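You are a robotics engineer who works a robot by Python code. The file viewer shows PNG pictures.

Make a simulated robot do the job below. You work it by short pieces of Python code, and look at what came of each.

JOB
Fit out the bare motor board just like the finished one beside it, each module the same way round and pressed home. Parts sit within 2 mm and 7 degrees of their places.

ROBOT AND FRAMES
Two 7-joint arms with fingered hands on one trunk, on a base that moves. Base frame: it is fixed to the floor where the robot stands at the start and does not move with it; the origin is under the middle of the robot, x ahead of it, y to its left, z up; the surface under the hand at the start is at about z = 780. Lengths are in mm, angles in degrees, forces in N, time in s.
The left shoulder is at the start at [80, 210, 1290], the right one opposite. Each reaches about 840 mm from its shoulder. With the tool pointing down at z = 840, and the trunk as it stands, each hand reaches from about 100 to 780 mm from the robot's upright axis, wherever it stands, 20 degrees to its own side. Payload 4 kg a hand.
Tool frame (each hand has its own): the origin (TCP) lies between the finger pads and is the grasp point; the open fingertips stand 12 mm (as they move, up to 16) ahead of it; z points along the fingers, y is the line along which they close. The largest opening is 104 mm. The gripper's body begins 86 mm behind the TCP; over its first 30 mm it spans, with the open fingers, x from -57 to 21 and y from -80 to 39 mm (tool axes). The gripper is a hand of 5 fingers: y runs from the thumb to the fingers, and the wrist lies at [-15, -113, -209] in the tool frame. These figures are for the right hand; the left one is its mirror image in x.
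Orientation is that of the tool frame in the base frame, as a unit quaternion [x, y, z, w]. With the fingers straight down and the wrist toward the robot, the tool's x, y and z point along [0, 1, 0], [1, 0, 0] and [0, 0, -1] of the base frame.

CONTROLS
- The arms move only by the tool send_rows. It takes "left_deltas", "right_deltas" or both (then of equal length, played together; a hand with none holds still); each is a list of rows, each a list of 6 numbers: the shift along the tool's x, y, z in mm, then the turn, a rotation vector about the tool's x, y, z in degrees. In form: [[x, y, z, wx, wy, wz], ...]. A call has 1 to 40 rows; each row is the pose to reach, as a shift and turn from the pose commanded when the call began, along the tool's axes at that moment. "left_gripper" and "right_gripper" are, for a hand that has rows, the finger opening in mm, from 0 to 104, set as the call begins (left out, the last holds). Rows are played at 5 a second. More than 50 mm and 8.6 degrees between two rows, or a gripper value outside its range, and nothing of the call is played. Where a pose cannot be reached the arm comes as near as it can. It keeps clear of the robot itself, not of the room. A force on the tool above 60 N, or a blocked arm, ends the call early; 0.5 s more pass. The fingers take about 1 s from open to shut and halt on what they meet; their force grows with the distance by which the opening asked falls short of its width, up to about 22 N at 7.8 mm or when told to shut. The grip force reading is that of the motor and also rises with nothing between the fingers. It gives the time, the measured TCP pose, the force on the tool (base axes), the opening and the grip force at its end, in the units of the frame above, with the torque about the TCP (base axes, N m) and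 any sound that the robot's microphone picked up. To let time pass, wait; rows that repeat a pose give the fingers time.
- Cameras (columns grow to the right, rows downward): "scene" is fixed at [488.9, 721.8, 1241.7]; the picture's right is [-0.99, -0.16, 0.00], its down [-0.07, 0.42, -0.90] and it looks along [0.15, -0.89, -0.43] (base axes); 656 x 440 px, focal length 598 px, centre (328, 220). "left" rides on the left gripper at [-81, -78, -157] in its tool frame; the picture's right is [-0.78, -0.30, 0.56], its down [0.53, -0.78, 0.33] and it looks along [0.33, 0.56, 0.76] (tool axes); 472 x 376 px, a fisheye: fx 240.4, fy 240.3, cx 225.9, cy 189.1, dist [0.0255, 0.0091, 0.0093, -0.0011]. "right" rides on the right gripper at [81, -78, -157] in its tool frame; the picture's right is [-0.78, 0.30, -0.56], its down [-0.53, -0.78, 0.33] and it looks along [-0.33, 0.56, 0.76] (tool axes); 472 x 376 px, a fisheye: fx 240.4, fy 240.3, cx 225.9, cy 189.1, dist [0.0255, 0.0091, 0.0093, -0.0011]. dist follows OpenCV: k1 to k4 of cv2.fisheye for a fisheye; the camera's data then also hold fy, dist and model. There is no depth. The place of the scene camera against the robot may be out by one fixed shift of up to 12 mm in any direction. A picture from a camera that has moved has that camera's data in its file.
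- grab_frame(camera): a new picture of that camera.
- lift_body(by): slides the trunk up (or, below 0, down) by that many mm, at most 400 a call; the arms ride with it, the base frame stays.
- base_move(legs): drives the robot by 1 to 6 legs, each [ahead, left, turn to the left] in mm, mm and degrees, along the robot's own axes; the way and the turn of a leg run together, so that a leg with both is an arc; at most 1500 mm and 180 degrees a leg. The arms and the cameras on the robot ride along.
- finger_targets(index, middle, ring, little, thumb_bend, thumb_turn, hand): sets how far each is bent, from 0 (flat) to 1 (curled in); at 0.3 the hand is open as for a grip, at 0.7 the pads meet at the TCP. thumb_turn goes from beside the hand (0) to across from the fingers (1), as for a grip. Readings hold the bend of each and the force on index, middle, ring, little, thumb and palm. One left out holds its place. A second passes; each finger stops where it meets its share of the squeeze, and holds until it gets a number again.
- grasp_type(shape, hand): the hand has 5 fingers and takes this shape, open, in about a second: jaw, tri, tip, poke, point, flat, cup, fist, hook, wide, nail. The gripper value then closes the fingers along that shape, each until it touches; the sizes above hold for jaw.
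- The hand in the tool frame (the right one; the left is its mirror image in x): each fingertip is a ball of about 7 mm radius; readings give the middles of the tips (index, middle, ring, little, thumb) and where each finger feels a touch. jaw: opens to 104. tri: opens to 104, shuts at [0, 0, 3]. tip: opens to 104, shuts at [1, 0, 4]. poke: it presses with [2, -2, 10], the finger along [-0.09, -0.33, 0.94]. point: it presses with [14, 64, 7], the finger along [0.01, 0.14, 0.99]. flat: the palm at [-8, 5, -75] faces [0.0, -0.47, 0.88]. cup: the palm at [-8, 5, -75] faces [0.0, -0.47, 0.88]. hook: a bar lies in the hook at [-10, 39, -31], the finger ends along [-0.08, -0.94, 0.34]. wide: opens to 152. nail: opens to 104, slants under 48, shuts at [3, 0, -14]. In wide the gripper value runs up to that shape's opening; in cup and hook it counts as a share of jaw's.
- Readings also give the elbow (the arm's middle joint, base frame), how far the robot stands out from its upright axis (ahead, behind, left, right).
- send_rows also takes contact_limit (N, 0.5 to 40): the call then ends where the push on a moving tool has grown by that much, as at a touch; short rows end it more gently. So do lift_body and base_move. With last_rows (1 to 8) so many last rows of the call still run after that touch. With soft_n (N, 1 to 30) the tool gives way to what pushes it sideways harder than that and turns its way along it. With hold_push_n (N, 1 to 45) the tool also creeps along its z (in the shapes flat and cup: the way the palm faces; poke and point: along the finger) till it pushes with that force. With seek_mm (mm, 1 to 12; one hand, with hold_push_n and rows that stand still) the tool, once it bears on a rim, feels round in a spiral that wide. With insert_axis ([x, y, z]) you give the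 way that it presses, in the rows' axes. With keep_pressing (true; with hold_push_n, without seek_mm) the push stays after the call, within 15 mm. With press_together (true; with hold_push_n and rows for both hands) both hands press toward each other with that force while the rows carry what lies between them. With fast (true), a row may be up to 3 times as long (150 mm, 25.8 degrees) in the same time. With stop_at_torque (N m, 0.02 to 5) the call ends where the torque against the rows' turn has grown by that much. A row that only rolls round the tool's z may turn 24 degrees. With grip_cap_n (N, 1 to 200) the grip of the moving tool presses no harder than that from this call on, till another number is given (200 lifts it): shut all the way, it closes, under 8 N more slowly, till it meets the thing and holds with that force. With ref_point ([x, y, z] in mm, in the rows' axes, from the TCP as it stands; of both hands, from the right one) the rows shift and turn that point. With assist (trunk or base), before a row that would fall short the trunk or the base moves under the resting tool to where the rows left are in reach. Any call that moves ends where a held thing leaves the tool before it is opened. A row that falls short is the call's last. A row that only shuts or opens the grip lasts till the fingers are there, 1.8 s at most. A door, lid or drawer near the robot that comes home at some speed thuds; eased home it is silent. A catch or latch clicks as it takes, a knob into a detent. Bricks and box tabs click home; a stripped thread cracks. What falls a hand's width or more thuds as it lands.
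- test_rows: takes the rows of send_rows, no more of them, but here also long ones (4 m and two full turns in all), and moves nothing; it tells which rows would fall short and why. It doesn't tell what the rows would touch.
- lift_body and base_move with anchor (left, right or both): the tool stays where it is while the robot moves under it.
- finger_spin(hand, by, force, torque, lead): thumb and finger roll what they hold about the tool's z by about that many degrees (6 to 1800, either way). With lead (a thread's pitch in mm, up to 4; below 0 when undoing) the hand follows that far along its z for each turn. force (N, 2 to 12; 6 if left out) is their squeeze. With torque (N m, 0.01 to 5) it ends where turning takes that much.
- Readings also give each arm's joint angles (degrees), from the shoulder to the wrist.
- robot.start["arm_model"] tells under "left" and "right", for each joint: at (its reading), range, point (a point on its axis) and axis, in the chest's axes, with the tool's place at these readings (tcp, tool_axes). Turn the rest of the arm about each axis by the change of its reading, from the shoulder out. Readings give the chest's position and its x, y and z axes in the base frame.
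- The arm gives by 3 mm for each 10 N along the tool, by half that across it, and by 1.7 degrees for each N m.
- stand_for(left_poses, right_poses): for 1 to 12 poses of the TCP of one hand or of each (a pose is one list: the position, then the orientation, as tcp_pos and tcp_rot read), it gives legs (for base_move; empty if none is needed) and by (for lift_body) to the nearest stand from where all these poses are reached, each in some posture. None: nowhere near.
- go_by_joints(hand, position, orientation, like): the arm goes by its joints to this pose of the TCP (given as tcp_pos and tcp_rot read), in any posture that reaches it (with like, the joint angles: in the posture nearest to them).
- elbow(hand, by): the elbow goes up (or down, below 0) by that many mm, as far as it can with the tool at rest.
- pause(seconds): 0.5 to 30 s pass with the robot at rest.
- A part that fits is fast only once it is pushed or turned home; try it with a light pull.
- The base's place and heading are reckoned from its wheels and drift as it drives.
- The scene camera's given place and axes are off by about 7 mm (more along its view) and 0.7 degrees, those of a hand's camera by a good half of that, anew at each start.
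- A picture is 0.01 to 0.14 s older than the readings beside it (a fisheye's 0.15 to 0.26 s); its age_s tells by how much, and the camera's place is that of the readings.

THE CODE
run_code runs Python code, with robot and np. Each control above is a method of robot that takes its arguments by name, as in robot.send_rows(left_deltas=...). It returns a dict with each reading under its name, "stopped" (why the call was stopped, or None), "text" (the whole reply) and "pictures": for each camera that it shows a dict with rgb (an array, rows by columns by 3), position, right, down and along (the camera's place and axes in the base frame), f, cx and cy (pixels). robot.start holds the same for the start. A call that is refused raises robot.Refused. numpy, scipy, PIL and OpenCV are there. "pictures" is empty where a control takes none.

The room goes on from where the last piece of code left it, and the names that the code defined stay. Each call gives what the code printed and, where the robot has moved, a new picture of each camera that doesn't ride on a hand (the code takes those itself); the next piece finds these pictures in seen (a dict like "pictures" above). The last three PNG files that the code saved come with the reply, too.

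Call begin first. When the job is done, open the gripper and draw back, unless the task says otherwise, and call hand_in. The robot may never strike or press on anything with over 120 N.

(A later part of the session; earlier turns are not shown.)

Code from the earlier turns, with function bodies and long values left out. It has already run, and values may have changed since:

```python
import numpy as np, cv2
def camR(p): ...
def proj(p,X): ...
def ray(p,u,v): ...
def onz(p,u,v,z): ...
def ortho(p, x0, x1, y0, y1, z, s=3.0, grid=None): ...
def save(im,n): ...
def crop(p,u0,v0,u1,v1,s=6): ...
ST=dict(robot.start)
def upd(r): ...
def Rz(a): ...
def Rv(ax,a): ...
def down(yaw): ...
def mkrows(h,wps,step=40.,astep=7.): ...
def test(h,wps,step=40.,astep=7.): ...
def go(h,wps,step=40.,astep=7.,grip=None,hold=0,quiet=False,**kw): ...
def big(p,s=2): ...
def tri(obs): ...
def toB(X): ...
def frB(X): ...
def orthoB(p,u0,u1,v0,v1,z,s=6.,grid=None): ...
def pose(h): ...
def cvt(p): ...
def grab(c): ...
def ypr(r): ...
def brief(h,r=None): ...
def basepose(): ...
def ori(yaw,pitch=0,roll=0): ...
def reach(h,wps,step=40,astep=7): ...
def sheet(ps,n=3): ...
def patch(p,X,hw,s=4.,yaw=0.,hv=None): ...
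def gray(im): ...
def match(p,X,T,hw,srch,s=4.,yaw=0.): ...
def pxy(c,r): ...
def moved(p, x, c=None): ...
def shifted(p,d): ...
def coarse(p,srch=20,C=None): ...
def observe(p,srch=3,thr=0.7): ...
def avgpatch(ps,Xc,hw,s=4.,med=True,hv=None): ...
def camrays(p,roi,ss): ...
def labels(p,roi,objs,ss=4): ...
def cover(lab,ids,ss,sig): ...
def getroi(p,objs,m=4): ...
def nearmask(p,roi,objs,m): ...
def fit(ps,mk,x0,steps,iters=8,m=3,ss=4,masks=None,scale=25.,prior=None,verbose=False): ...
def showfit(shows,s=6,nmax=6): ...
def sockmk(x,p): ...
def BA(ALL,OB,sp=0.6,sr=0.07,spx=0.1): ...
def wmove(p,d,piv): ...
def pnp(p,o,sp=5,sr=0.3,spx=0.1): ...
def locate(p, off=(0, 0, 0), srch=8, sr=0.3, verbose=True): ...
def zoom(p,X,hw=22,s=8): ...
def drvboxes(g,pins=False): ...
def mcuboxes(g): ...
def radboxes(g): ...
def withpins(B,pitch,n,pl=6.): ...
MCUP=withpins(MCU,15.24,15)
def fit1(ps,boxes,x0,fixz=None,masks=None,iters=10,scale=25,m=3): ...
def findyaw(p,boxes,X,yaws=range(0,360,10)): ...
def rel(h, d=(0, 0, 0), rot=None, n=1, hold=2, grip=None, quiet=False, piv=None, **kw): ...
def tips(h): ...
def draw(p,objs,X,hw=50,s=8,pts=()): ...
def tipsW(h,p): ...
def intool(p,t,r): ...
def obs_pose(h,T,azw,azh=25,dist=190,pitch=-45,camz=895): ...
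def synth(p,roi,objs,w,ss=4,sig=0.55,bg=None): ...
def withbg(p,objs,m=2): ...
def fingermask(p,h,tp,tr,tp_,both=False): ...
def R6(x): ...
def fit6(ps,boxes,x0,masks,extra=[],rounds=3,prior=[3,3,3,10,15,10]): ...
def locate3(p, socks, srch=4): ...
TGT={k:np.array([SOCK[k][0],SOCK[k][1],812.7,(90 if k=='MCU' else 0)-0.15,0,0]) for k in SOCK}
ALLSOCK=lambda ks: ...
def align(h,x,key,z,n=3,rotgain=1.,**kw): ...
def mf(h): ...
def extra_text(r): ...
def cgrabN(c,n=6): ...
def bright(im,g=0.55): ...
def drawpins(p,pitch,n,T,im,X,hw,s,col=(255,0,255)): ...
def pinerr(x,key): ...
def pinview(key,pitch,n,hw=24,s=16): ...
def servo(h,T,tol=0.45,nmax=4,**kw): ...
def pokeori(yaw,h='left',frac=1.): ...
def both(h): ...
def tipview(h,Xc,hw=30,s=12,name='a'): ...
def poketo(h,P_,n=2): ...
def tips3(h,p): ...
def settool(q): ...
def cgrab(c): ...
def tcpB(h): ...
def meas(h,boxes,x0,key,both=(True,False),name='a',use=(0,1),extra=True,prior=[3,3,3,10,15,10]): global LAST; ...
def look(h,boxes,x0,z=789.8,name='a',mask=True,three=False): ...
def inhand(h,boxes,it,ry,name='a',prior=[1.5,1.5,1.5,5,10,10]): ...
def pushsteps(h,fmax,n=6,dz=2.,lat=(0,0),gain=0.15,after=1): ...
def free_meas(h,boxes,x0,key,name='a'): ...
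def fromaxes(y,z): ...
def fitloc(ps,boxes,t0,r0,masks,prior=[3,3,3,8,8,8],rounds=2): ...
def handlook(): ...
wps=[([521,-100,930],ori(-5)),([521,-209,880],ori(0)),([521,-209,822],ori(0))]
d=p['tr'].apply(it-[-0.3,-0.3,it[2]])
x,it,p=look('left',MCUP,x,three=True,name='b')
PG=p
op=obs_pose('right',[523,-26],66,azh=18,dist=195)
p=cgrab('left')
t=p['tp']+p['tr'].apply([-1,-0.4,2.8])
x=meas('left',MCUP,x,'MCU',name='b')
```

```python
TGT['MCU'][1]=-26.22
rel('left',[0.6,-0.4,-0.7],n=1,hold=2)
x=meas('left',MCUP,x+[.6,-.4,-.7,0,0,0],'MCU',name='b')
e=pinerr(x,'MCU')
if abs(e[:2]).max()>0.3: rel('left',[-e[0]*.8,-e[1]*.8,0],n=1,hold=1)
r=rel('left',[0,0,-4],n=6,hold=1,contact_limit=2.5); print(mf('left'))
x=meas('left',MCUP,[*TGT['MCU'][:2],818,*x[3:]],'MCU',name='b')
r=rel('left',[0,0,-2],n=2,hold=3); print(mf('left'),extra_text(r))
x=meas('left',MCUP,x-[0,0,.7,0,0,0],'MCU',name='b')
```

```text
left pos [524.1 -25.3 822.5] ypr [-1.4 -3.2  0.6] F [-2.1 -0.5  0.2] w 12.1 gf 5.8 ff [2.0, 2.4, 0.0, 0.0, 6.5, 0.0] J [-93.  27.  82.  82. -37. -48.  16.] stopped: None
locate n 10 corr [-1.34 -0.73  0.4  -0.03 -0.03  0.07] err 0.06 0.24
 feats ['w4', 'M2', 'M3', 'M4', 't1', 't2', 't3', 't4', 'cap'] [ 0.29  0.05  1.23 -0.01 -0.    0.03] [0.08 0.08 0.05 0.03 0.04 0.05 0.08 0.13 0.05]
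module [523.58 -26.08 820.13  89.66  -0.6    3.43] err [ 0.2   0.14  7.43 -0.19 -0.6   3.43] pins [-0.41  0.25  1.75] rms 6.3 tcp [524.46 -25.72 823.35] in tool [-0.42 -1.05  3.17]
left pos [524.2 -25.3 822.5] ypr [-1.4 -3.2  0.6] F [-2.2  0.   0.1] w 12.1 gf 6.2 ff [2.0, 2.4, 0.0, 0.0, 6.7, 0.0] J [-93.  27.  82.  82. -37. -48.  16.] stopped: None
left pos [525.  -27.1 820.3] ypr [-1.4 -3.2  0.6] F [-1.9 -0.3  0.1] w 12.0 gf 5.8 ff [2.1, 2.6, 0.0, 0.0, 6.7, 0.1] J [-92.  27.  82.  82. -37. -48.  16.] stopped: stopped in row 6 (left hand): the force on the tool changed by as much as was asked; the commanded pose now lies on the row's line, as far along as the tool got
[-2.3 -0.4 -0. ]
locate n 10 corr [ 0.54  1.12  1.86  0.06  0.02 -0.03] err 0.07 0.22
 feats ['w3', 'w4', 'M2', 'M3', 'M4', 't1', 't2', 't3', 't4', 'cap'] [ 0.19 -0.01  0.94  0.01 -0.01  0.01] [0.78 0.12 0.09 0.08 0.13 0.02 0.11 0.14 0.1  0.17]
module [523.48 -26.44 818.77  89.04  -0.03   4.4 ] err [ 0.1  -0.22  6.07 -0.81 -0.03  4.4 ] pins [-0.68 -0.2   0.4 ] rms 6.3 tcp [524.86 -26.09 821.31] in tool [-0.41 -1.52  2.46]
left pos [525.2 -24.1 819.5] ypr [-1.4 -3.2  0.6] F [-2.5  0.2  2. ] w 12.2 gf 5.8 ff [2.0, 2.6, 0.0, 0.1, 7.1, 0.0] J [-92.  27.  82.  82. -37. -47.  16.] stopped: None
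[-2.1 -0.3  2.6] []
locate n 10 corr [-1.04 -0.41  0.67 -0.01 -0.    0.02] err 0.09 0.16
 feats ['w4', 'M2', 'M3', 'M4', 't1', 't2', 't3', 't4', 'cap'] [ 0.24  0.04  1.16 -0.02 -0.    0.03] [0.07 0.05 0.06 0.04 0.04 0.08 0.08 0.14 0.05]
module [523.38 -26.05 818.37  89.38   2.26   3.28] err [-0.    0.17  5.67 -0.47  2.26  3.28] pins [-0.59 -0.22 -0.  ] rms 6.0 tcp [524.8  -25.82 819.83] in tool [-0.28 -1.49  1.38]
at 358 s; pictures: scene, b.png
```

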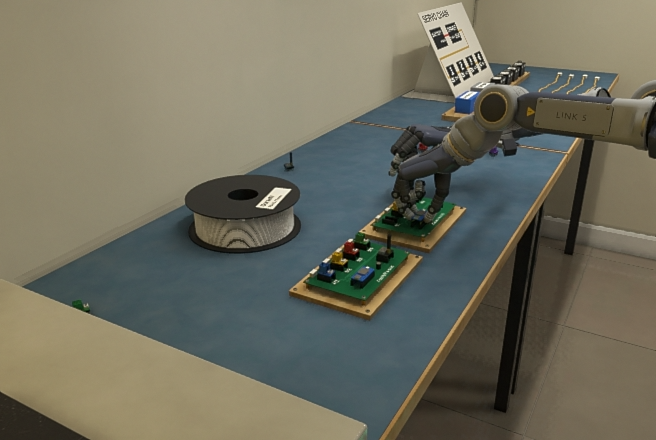

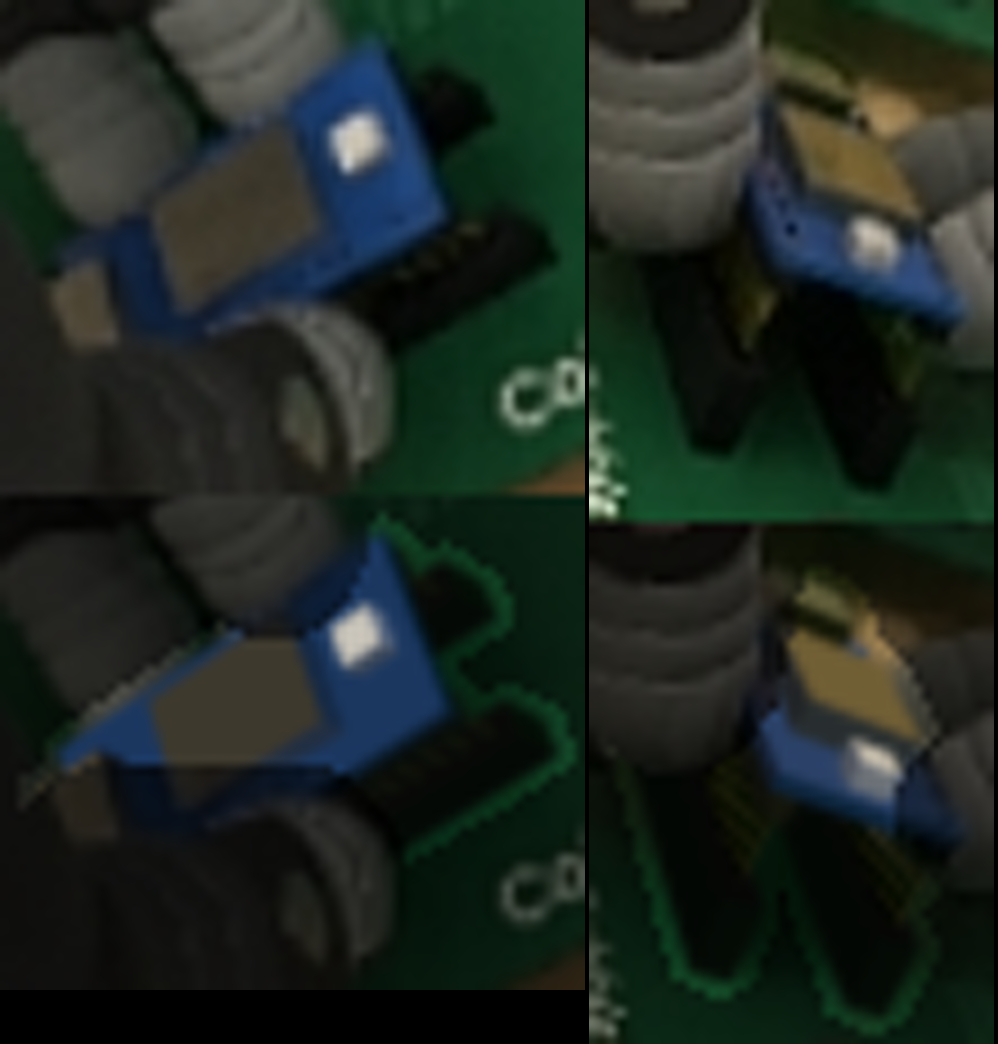

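```python
r=rel('left',[-1.1,0,0],n=1,hold=3); print(mf('left'))
x=meas('left',MCUP,x,'MCU',name='b')
r=rel('left',[0,0,1.0],n=1,hold=1,quiet=True)
r=rel('left',[0,0,0],n=1,hold=4,grip=26); print(mf('left'),extra_text(r))
r=rel('left',[0,0,45],n=4,hold=3)
x=free_meas('left',MCUP,x,'MCU')
```

```text
left pos [524.7 -24.1 819.3] ypr [-1.4 -3.3  0.7] F [ 0.1 -0.1  1.6] w 14.1 gf 5.8 ff [2.0, 3.4, 0.0, 0.0, 6.4, 0.1] J [-93.  26.  82.  82. -37. -47.  16.] stopped: None
[-0.8  0.3  1.6]
locate n 10 corr [-0.15 -0.37  1.29  0.02 -0.01 -0.03] err 0.06 0.17
 feats ['w4', 'M2', 'M3', 'M4', 't1', 't2', 't3', 't4', 'cap'] [ 0.44  0.01  1.08 -0.   -0.01  0.  ] [0.04 0.07 0.09 0.02 0.06 0.19 0.08 0.15 0.05]
module [523.38 -26.05 818.3   88.79   2.89   3.27] err [-0.    0.17  5.6  -1.06  2.89  3.27] pins [-0.59 -0.33 -0.07] rms 6.5 tcp [524.18 -25.69 819.55] in tool [-0.4  -0.87  1.2 ]
left pos [523.9 -25.9 819. ] ypr [-1.4 -3.3  0.7] F [0.2 0.3 1. ] w 25.3 gf 0.0 ff [0.1, 0.0, 0.0, 0.0, 0.1, 0.1] J [-93.  26.  82.  82. -37. -47.  16.] stopped: None
[-0.1 -0.   0.2] []
left pos [523.3 -25.  863.4] ypr [-1.4 -3.3  0.7] F [ 0.4 -0.3 -0.5] w 25.3 gf 0.0 ff [0.0, 0.0, 0.0, 0.0, 0.1, 0.0] J [-93.  28.  80.  89. -37. -55.  12.] stopped: None
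 feats ['w4', 'M1', 'M2', 'M3', 'M4', 't1', 't2', 't3', 't4', 'cap'] [ 0.22  0.01  1.14 -0.01 -0.01  0.01] [0.09 0.28 0.07 0.12 0.11 0.03 0.16 0.11 0.11 0.16]
err [-0.32  2.06  6.33  0.71 12.85  0.22] pins [-0.34 -0.19  0.88] rms 7.9
at 363 s; pictures: scene, b.png, a.png
```

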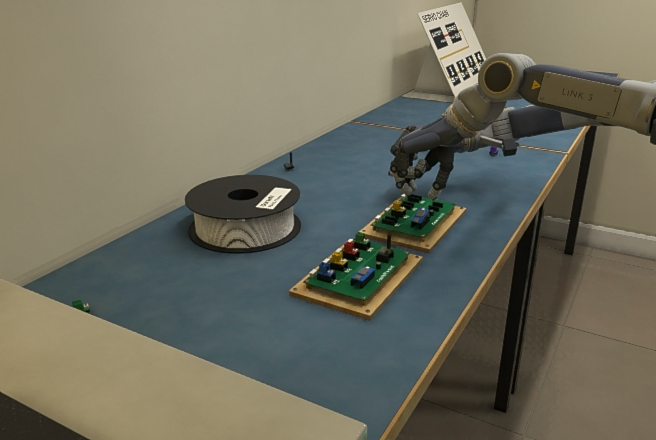

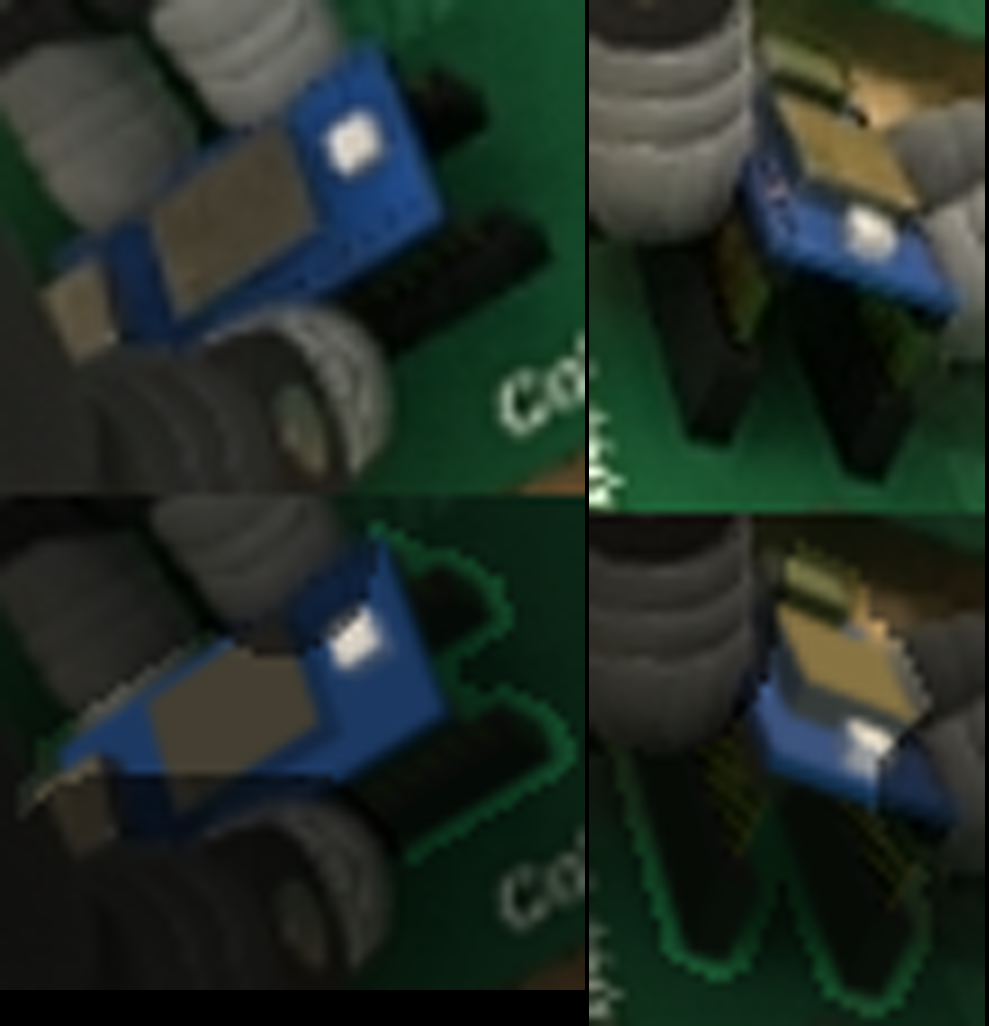

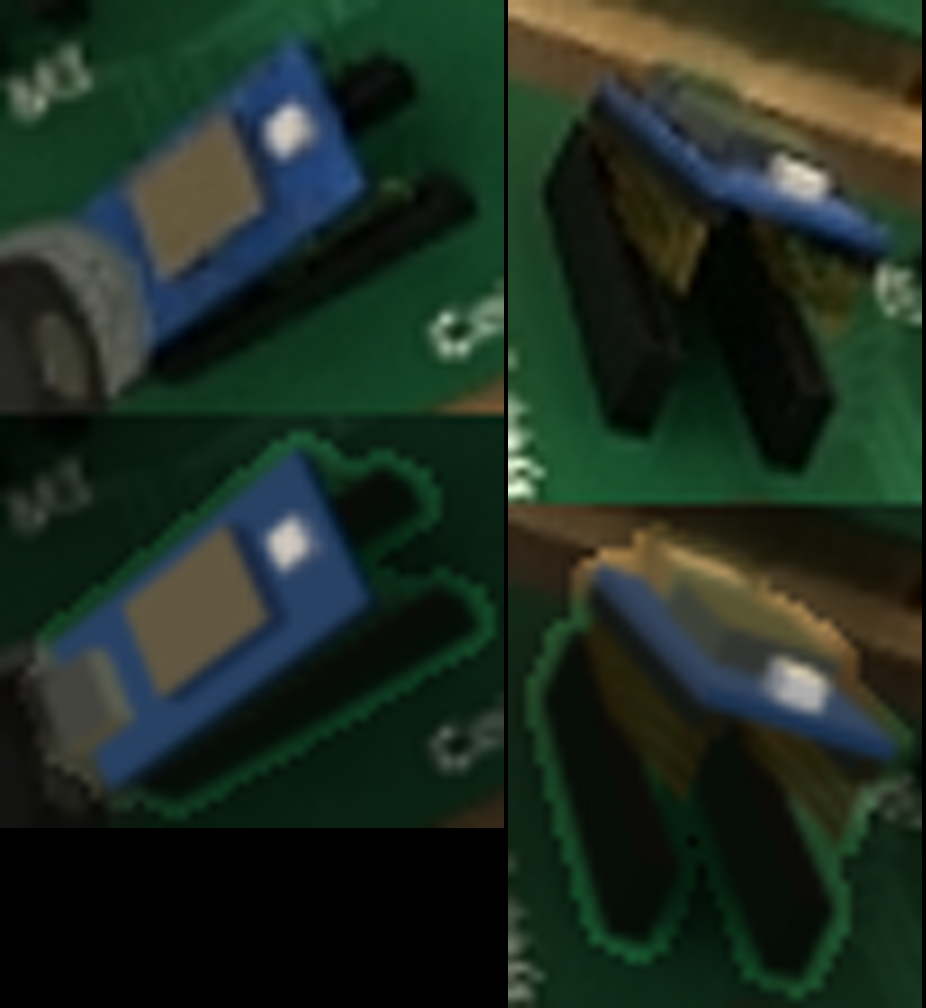

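```python
r=upd(robot.pause(seconds=1))
rel('left',[25,25,10],n=3,hold=3)
x=free_meas('left',MCUP,x,'MCU')
tp,tr,q,qo=both('left')
save(np.hstack([drawpins(qq,15.24,15,TGT['MCU'],bright(zoom(qq,[523,-26,813],34,11)),[523,-26,813],34,11) for qq in(q,qo)]),'b')
```

```text
left pos [548.6   0.  872.7] ypr [-1.4 -3.3  0.7] F [-0.4  0.5 -0.3] w 25.3 gf 0.0 ff [0.0, 0.1, 0.0, 0.1, 0.1, 0.0] J [-84.  30.  77.  89. -33. -55.   5.] stopped: None
 feats ['w3', 'w4', 'M1', 'M2', 'M3', 'M4', 't1', 't2', 't3', 't4', 'cap'] [ 0.27 -0.04  1.05  0.01 -0.    0.02] [0.72 0.16 0.29 0.06 0.12 0.14 0.01 0.11 0.13 0.11 0.24]
err [ 0.03  2.09  5.58 -0.48 15.7   0.31] pins [-0.05 -0.64  0.26] rms 7.1
 feats ['w3', 'w4', 'M1', 'M2', 'M3', 'M4', 't1', 't2', 't3', 't4', 'cap'] [ 0.27 -0.04  1.05  0.01 -0.    0.02] [0.71 0.16 0.29 0.06 0.12 0.14 0.01 0.11 0.13 0.1  0.25]
at 366 s; pictures: scene, a.png, b.png
```

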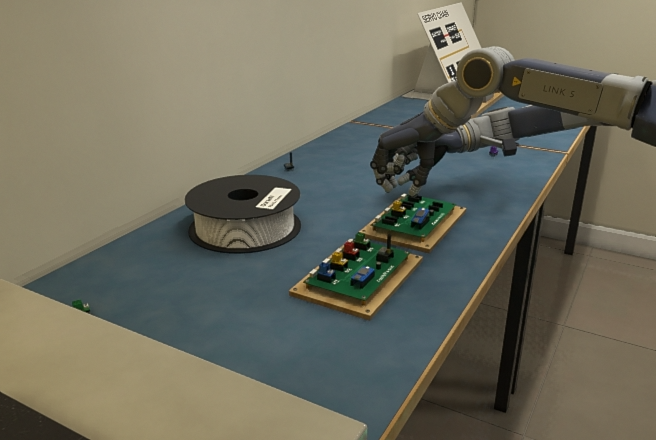

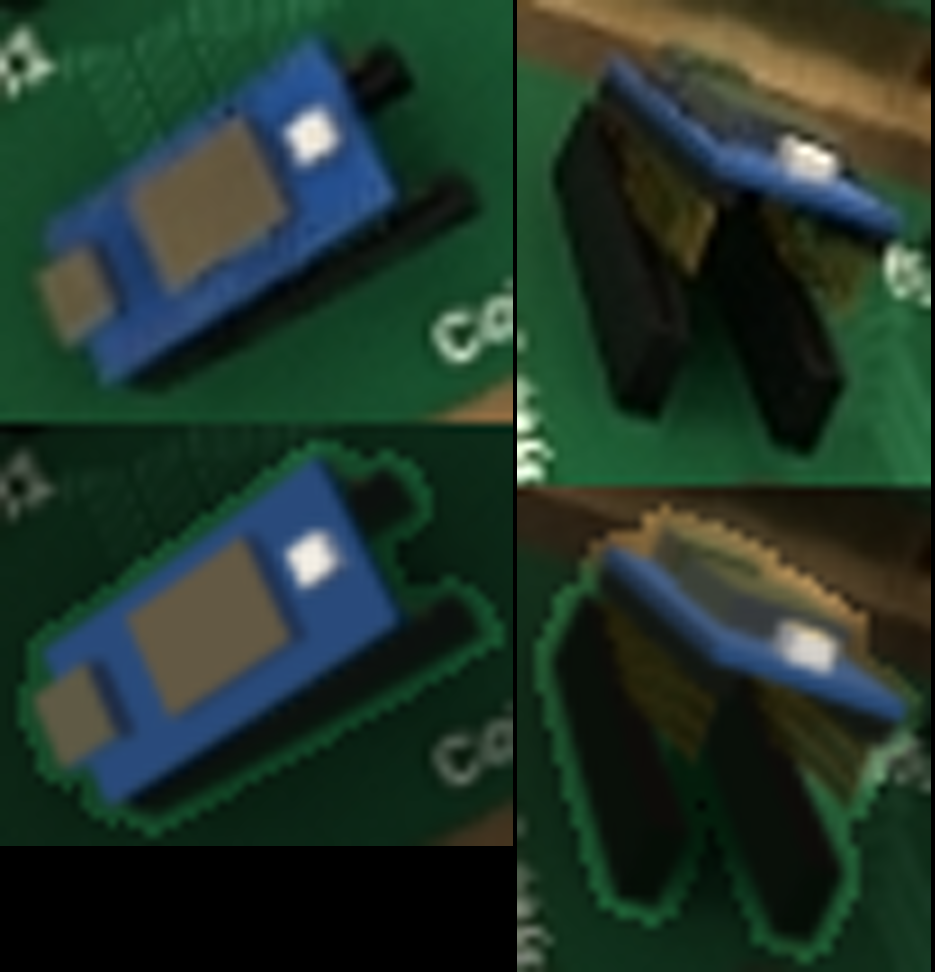

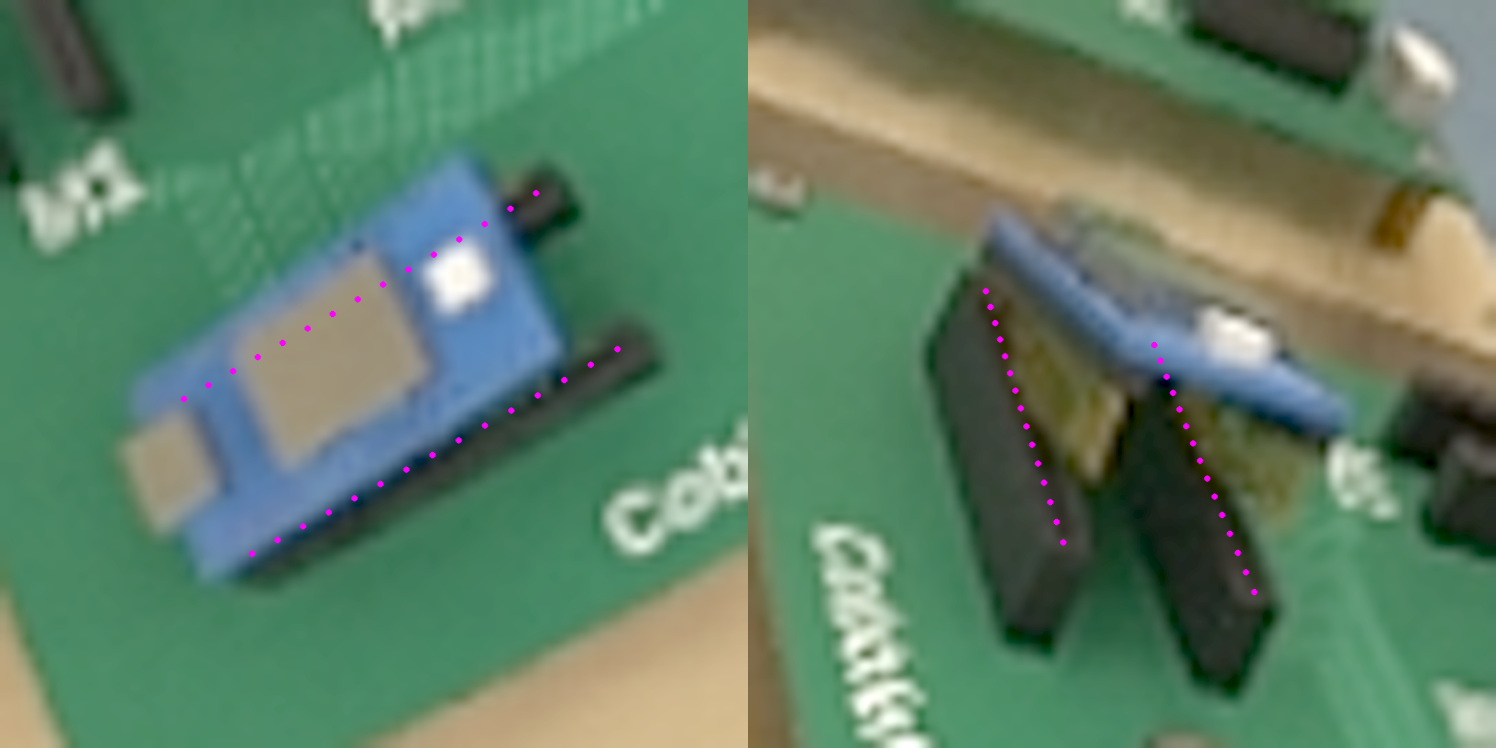

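```python
XM=x.copy()
r=upd(robot.grasp_type(shape='tip',hand='left'))
go('left',[([530,-10,885],ori(-45)),([523.4,-24.5,870],ori(-90)),([523.4,-24.5,845],ori(-90))],grip=0,grip_cap_n=8,hold=5)
print(tips('left'),ST.get('left_touch'))
tp,tr,q,qo=both('left'); print(tp)
save(np.hstack([bright(draw(qq,[],[523,-26,828],34,11,tipsW('left',q)),.7) for qq in(q,qo)]),'a')
```

```text
left pos [523.5 -25.9 845.3] ypr [-90.4  -0.   -0.1] F [ 0.2 -0.9 -0.6] w 69.2 gf 0.0 ff [0.0, 0.0, 0.0, 0.0, 0.0, 0.1] J [-42.  35.  51.  66.  10. -92. -93.] stopped: None
[[ -1.6  44.5   6.4]
 [  0.2 -25.7   3. ]] [[-9.6, 7.6, 1.9], [8.7, 7.9, 3.0], None, None, [0.7, -9.8, 2.8]]
 feats ['w3', 'w4', 'M1', 'M2', 'M3', 'M4', 't1', 't2', 't3', 't4', 'cap'] [ 0.27  0.03  1.14  0.04 -0.01 -0.  ] [0.48 0.05 0.27 0.   0.14 0.06 0.03 0.25 0.14 0.1  0.2 ]
[524.34696976 -24.73503332 845.73397437]
at 371 s; pictures: scene, a.png
```

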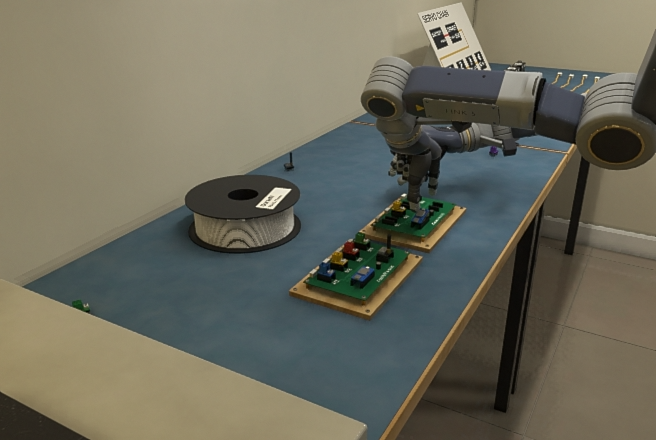

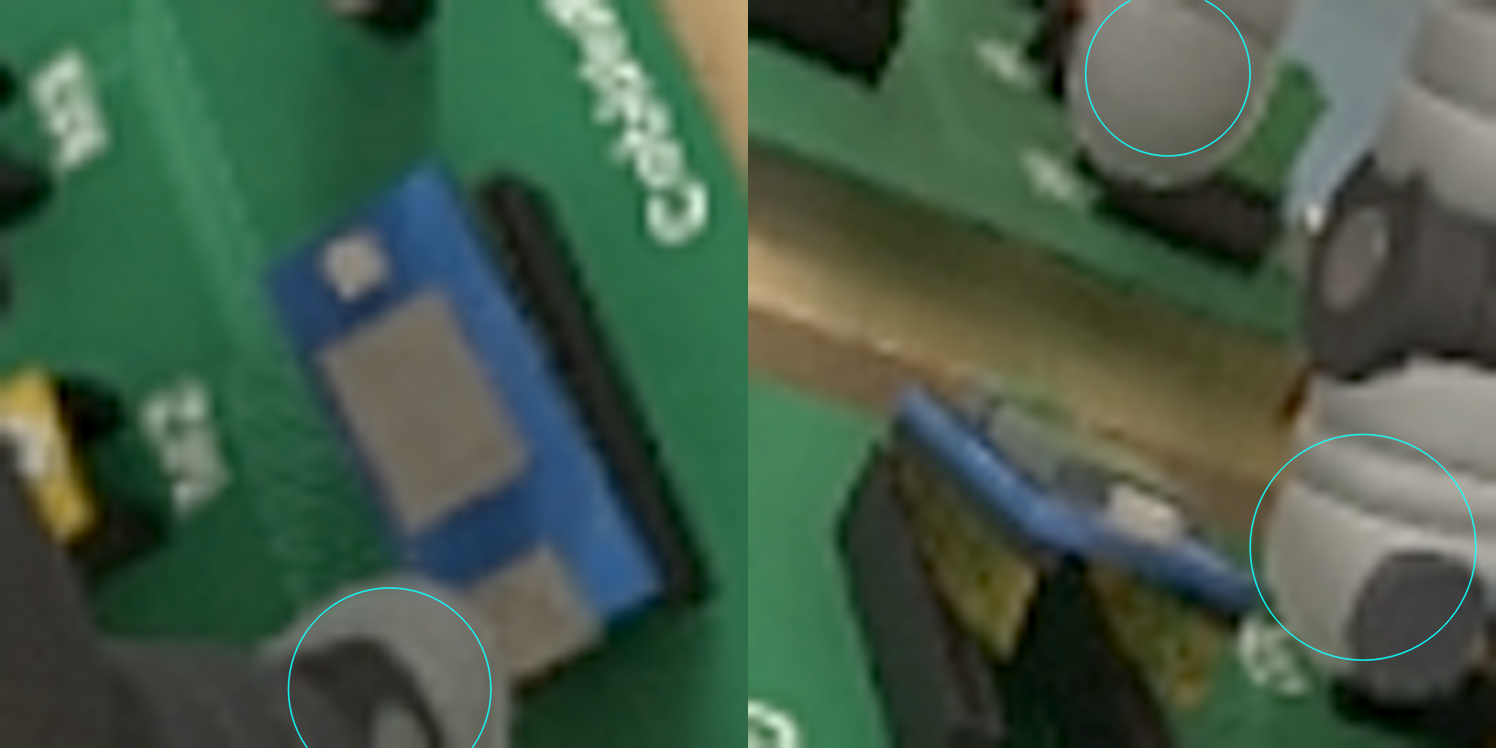

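```python
rel('left',[0,0,0],n=1,hold=8,grip=1,grip_cap_n=200)
print(tips('left'),ST['left_touch'] if 'left_touch' in ST else None)
def upd(r):
    for h in('left','right'):
        if h+'_tcp_pos' in r:
            ST.pop(h+'_touch',None); ST.pop(h+'_mean force',None)
    for k,v in r.items():
        if k not in('pictures',): ST[k]=v
    return r
tp,tr,q,qo=both('left'); print(tp)
save(np.hstack([bright(draw(qq,[],[523,-26,828],34,11,tipsW('left',q)),.7) for qq in(q,qo)]),'a')
```

```text
left pos [523.4 -26.  845.3] ypr [-90.4  -0.   -0.1] F [-0.6 -0.6  0.2] w 0.1 gf 21.8 ff [0.0, 0.1, 0.1, 0.0, 0.0, 0.0] J [-42.  35.  51.  66.  10. -92. -93.] stopped: None
[[-2.2  3.6  4. ]
 [ 3.1 -1.9  2. ]] [[-9.6, 7.6, 1.9], [8.7, 7.9, 3.0], None, None, [0.7, -9.8, 2.8]]
 feats ['w3', 'w4', 'M1', 'M2', 'M3', 'M4', 't1', 't2', 't3', 't4', 'cap'] [ 0.23  0.03  1.11  0.04 -0.01  0.  ] [0.45 0.07 0.29 0.04 0.12 0.08 0.02 0.19 0.13 0.07 0.23]
[524.19198667 -24.85102728 845.56547419]
at 380 s; pictures: scene, a.png
```

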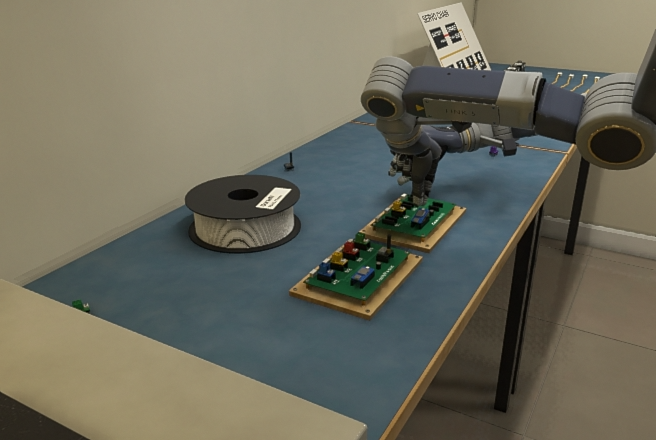

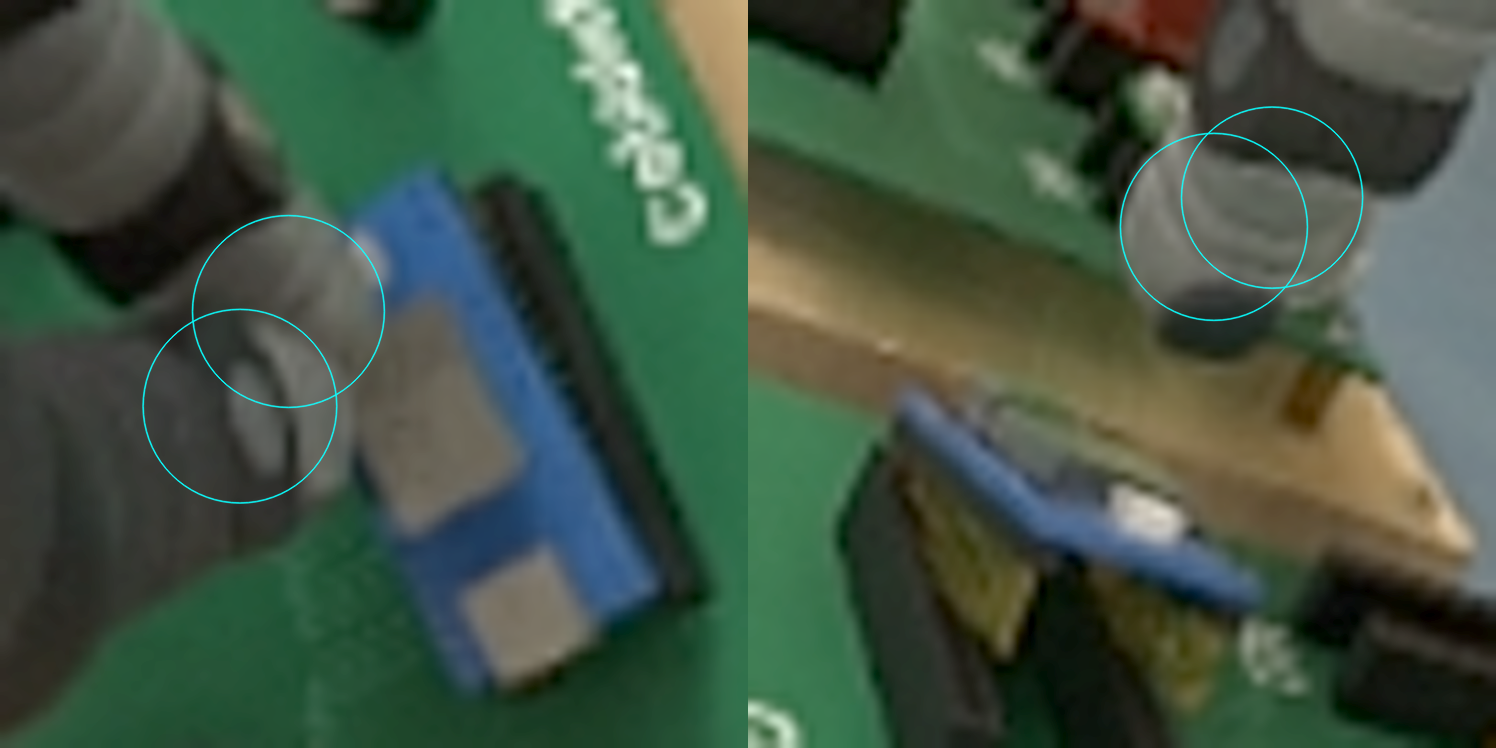

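```python
rel('left',[-0.8,2.8,0],n=1,hold=4,grip=16)
rel('left',[0,0,0],n=1,hold=5,grip=5)
print(tips('left'),ST.get('left_touch'))
tp,tr,q,qo=both('left'); print(tp)
save(np.hstack([bright(draw(qq,[],[523,-26,828],34,11,tipsW('left',q)),.7) for qq in(q,qo)]),'a')
```

```text
left pos [524.3 -23.  847. ] ypr [-90.4  -0.   -0.1] F [ 0.5 -0.7  0.1] w 15.9 gf 0.0 ff [0.0, 0.0, 0.0, 0.1, 0.0, 0.0] J [-42.  35.  51.  66.  11. -92. -94.] stopped: None
left pos [524.3 -23.  847. ] ypr [-90.4  -0.   -0.1] F [-0.   0.4 -0.3] w 3.8 gf 0.1 ff [0.0, 0.0, 0.0, 0.0, 0.0, 0.1] J [-42.  35.  51.  66.  11. -92. -94.] stopped: None
[[ -1.6   9.4   4.1]
 [ -0.5 -10.3   2.7]] None
 feats ['w3', 'w4', 'M1', 'M2', 'M3', 'M4', 't1', 't2', 't3', 't4', 'cap'] [ 0.23  0.02  1.11  0.04 -0.01  0.  ] [0.45 0.06 0.23 0.02 0.11 0.07 0.02 0.2  0.13 0.08 0.26]
[523.62818446 -22.79405922 845.92811962]
at 383 s; pictures: scene, a.png
```

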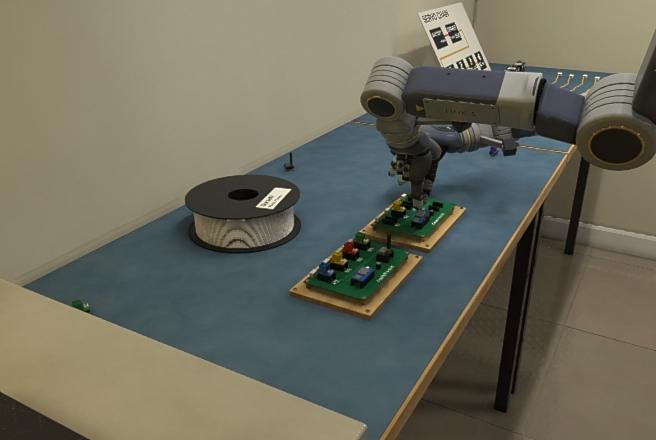

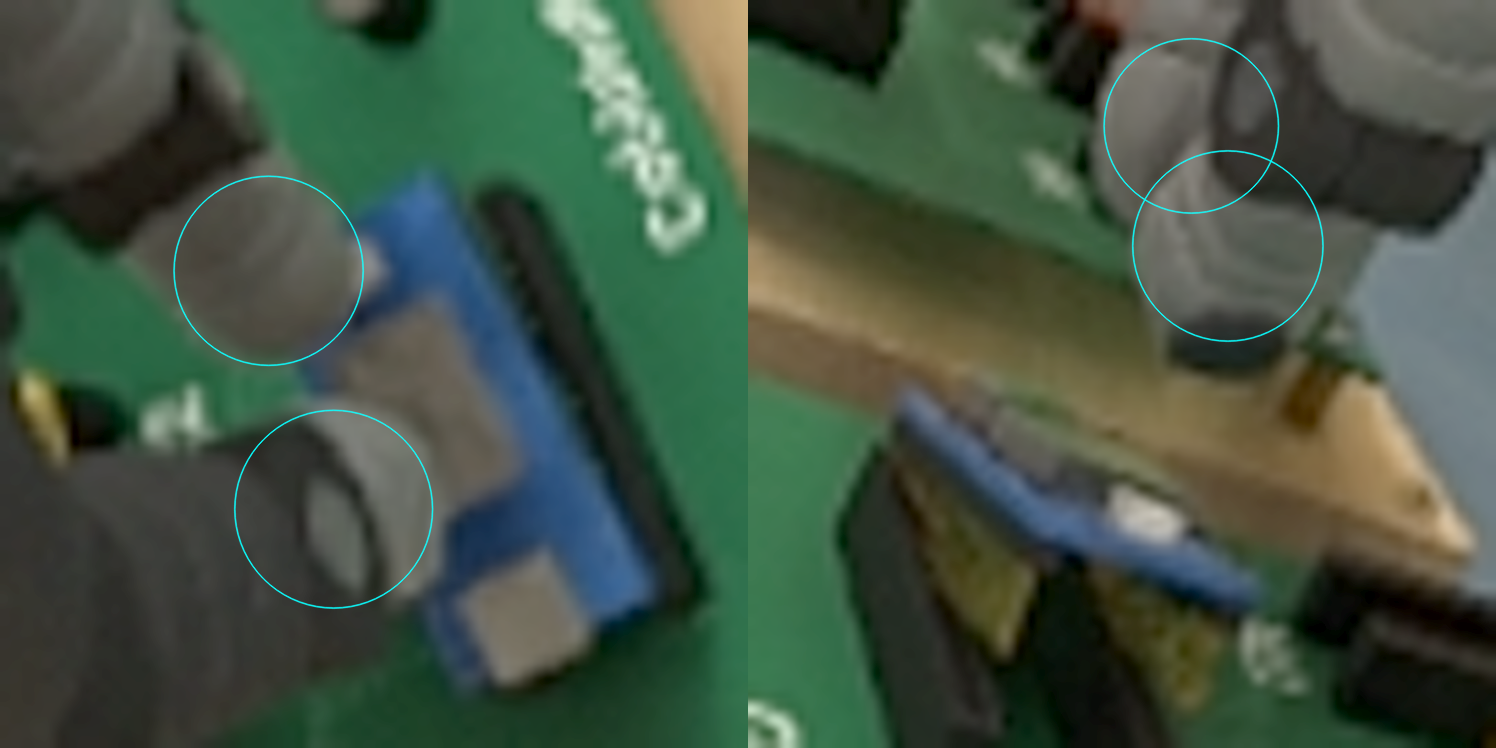

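```python
rel('left',[0.7,0.3,-7],n=2,hold=1)
r=rel('left',[0,0,-9],n=12,hold=1,contact_limit=2.5); print(mf('left'),ST.get('left_touch'))
x=meas('left',MCUP,TGT['MCU']+[0,0.3,5,0,2,0],'MCU',both=(True,True),name='b')
save(pinview('MCU',15.24,15,34,11),'a')
```

```text
left pos [523.5 -22.4 837.7] ypr [-90.4  -0.   -0.1] F [-0.1  0.2  0.6] w 3.8 gf 0.0 ff [0.0, 0.0, 0.1, 0.0, 0.0, 0.0] J [-42.  34.  51.  65.  11. -91. -94.] stopped: None
left pos [523.4 -24.7 834.1] ypr [-90.4  -0.   -0.2] F [-1.1 -0.2  0.5] w 5.3 gf 0.0 ff [1.7, 0.1, 0.0, 0.1, 0.0, 0.0] J [-42.  34.  51.  64.  11. -90. -94.] stopped: stopped in row 10 (left hand): the force on the tool changed by as much as was asked; the commanded pose now lies on the row's line, as far along as the tool got
[-1.1 -0.2  0.5] [[2.0, 10.4, 11.4], None, None, None, None]
locate n 8 corr [ 1.23 -0.09  1.78 -0.01  0.01  0.02] err 0.11 0.18
 feats ['w3', 'w4', 'M1', 'M2', 'M3', 'M4', 't1', 't2', 't3', 't4', 'cap'] [ 0.24  0.02  1.04  0.03 -0.01  0.01] [0.4  0.13 0.26 0.05 0.12 0.17 0.04 0.16 0.15 0.05 0.21]
module [523.58 -24.74 817.54  90.53   9.7    0.27] err [0.2  1.48 4.84 0.68 9.7  0.27] pins [ 0.17 -0.22 -0.72] rms 6.0 tcp [524.1  -23.   833.98] in tool [-0.5   1.71 16.45]
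at 386 s; pictures: scene, b.png, a.png
```

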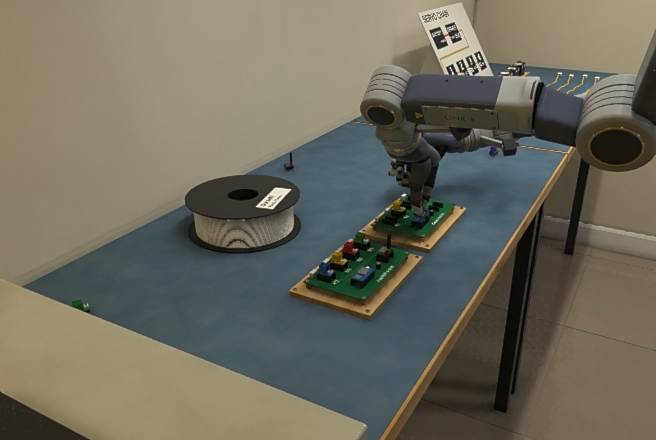

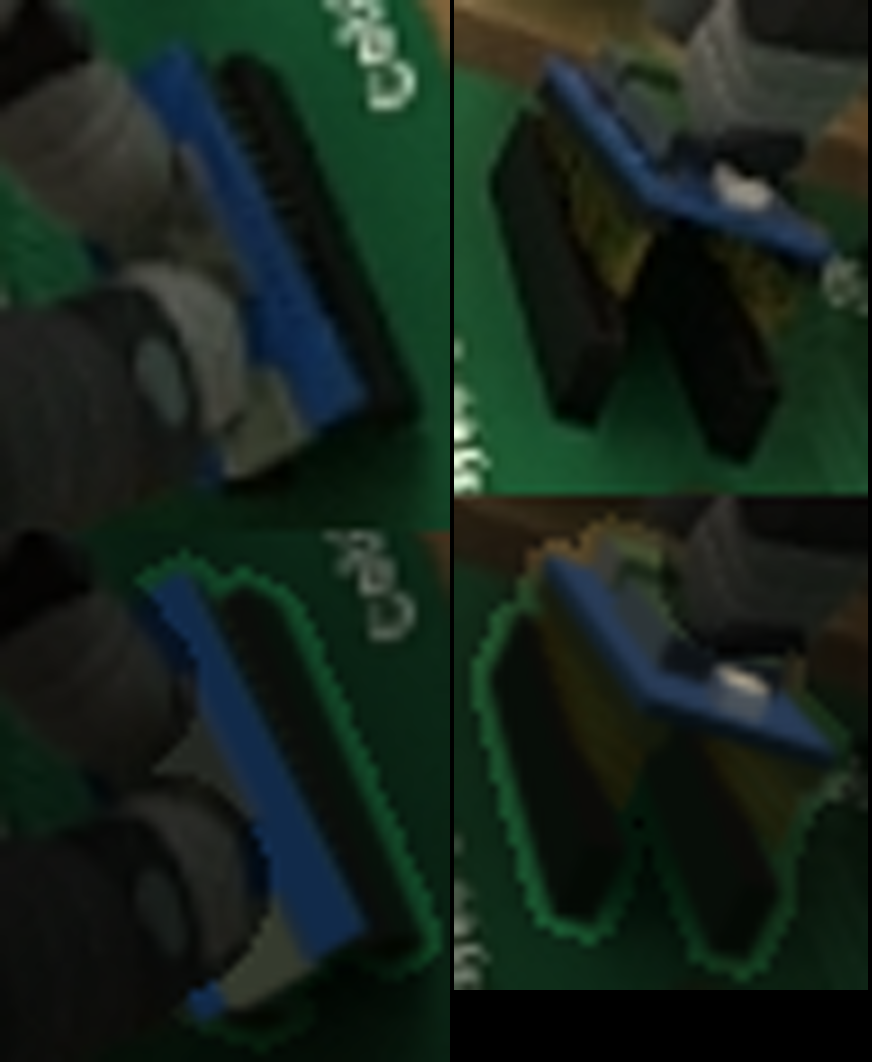

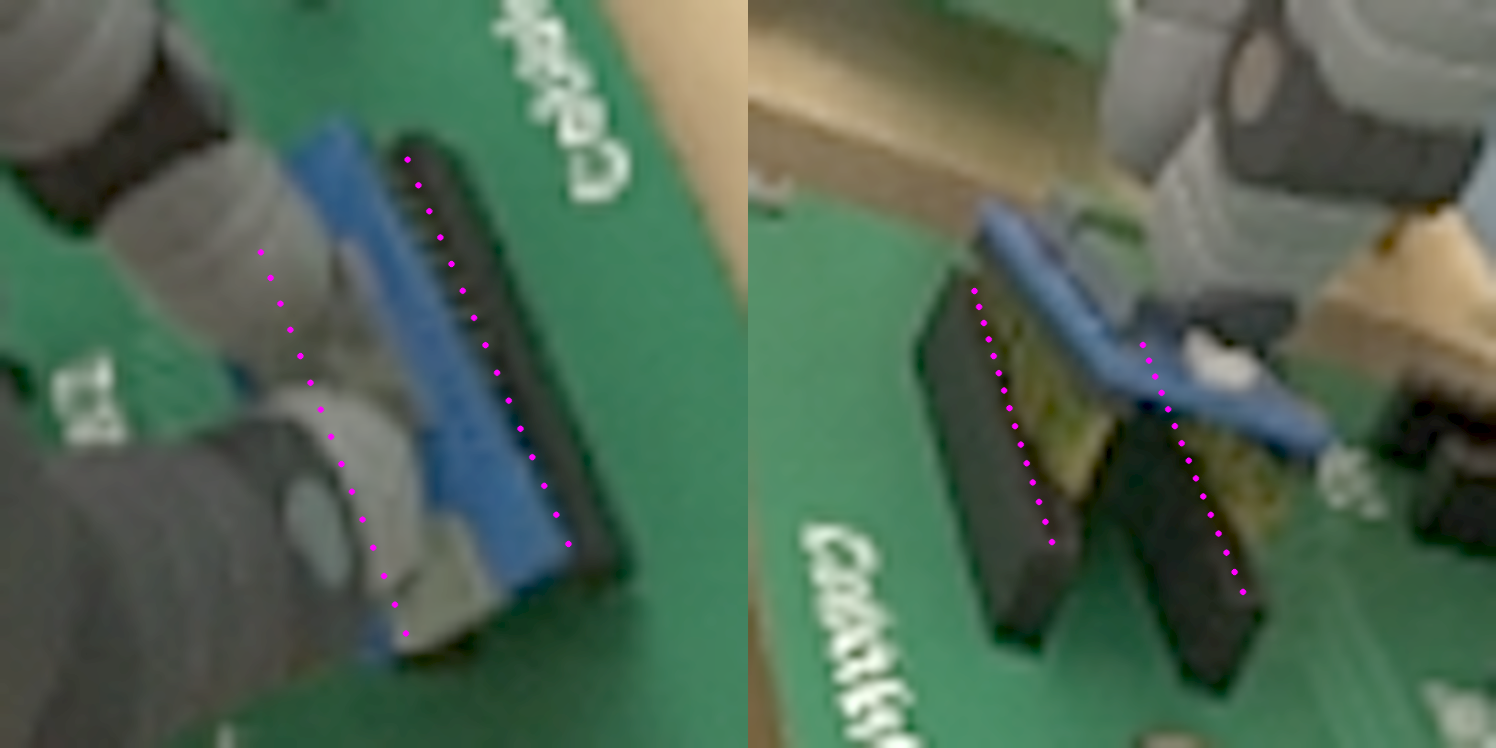

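```python
import io,contextlib
def qmeas(h,boxes,x,key,**kw):
    with contextlib.redirect_stdout(io.StringIO()): x=meas(h,boxes,x,key,**kw)
    print('   err',(x-TGT[key]).round(2),'pins',pinerr(x,key),'tcp',LAST['tp'].round(1)); return x
for i in range(4):
    F=mf('left'); F=np.where(abs(F)>1.0,F,0)
    r=rel('left',[F[0]*.15,F[1]*.15-(0.5 if x[4]>3 else 0),-1.2],n=1,hold=2,quiet=True)
    print(mf('left'),ST['left_finger forces'],ST.get('left_touch'),extra_text(r))
    x=qmeas('left',MCUP,x-[0,0.3,0.4,0,2 if x[4]>3 else 0,0],'MCU',both=(True,True),name='b')
    if np.hypot(*mf('left')[:2])>4: break
save(pinview('MCU',15.24,15,34,11),'a')
```

```text
[-0.  -1.3  2. ] [2.8, 0.0, 0.1, 0.0, 0.0, 0.0] [[2.0, 11.3, 11.3], None, None, None, None] []
   err [ 0.53  1.01  5.53 -0.49  7.21  1.97] pins [ 0.17 -0.25 -0.08] tcp [524.  -23.8 833.5]
[ 0.7 -0.5  3.2] [3.9, 0.1, 0.0, 0.1, 0.2, 0.1] [[2.3, 9.8, 11.0], None, None, None, None] []
   err [ 0.13  0.45  5.58 -0.73  5.34  0.78] pins [-0.02 -0.49 -0.07] tcp [523.6 -24.  833.3]
[-0.1 -0.5  5.3] [4.5, 0.0, 0.1, 0.0, 1.7, 0.0] [[0.2, 10.1, 11.8], None, None, None, [-3.7, -14.2, 11.5]] []
   err [-0.12  0.86  5.1  -0.4   6.39  0.81] pins [-0.27 -0.27 -0.53] tcp [523.7 -24.9 832.5]
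[-1.  -0.2  6.6] [5.3, 0.0, 0.1, 0.1, 2.4, 0.1] [[-0.2, 10.2, 11.2], None, None, None, [-3.7, -13.8, 11.6]] []
   err [ 0.19  0.43  5.   -0.33  5.13  1.16] pins [-0.02 -0.47 -0.65] tcp [523.8 -24.7 832.3]
at 390 s; pictures: scene, b.png, a.png
```

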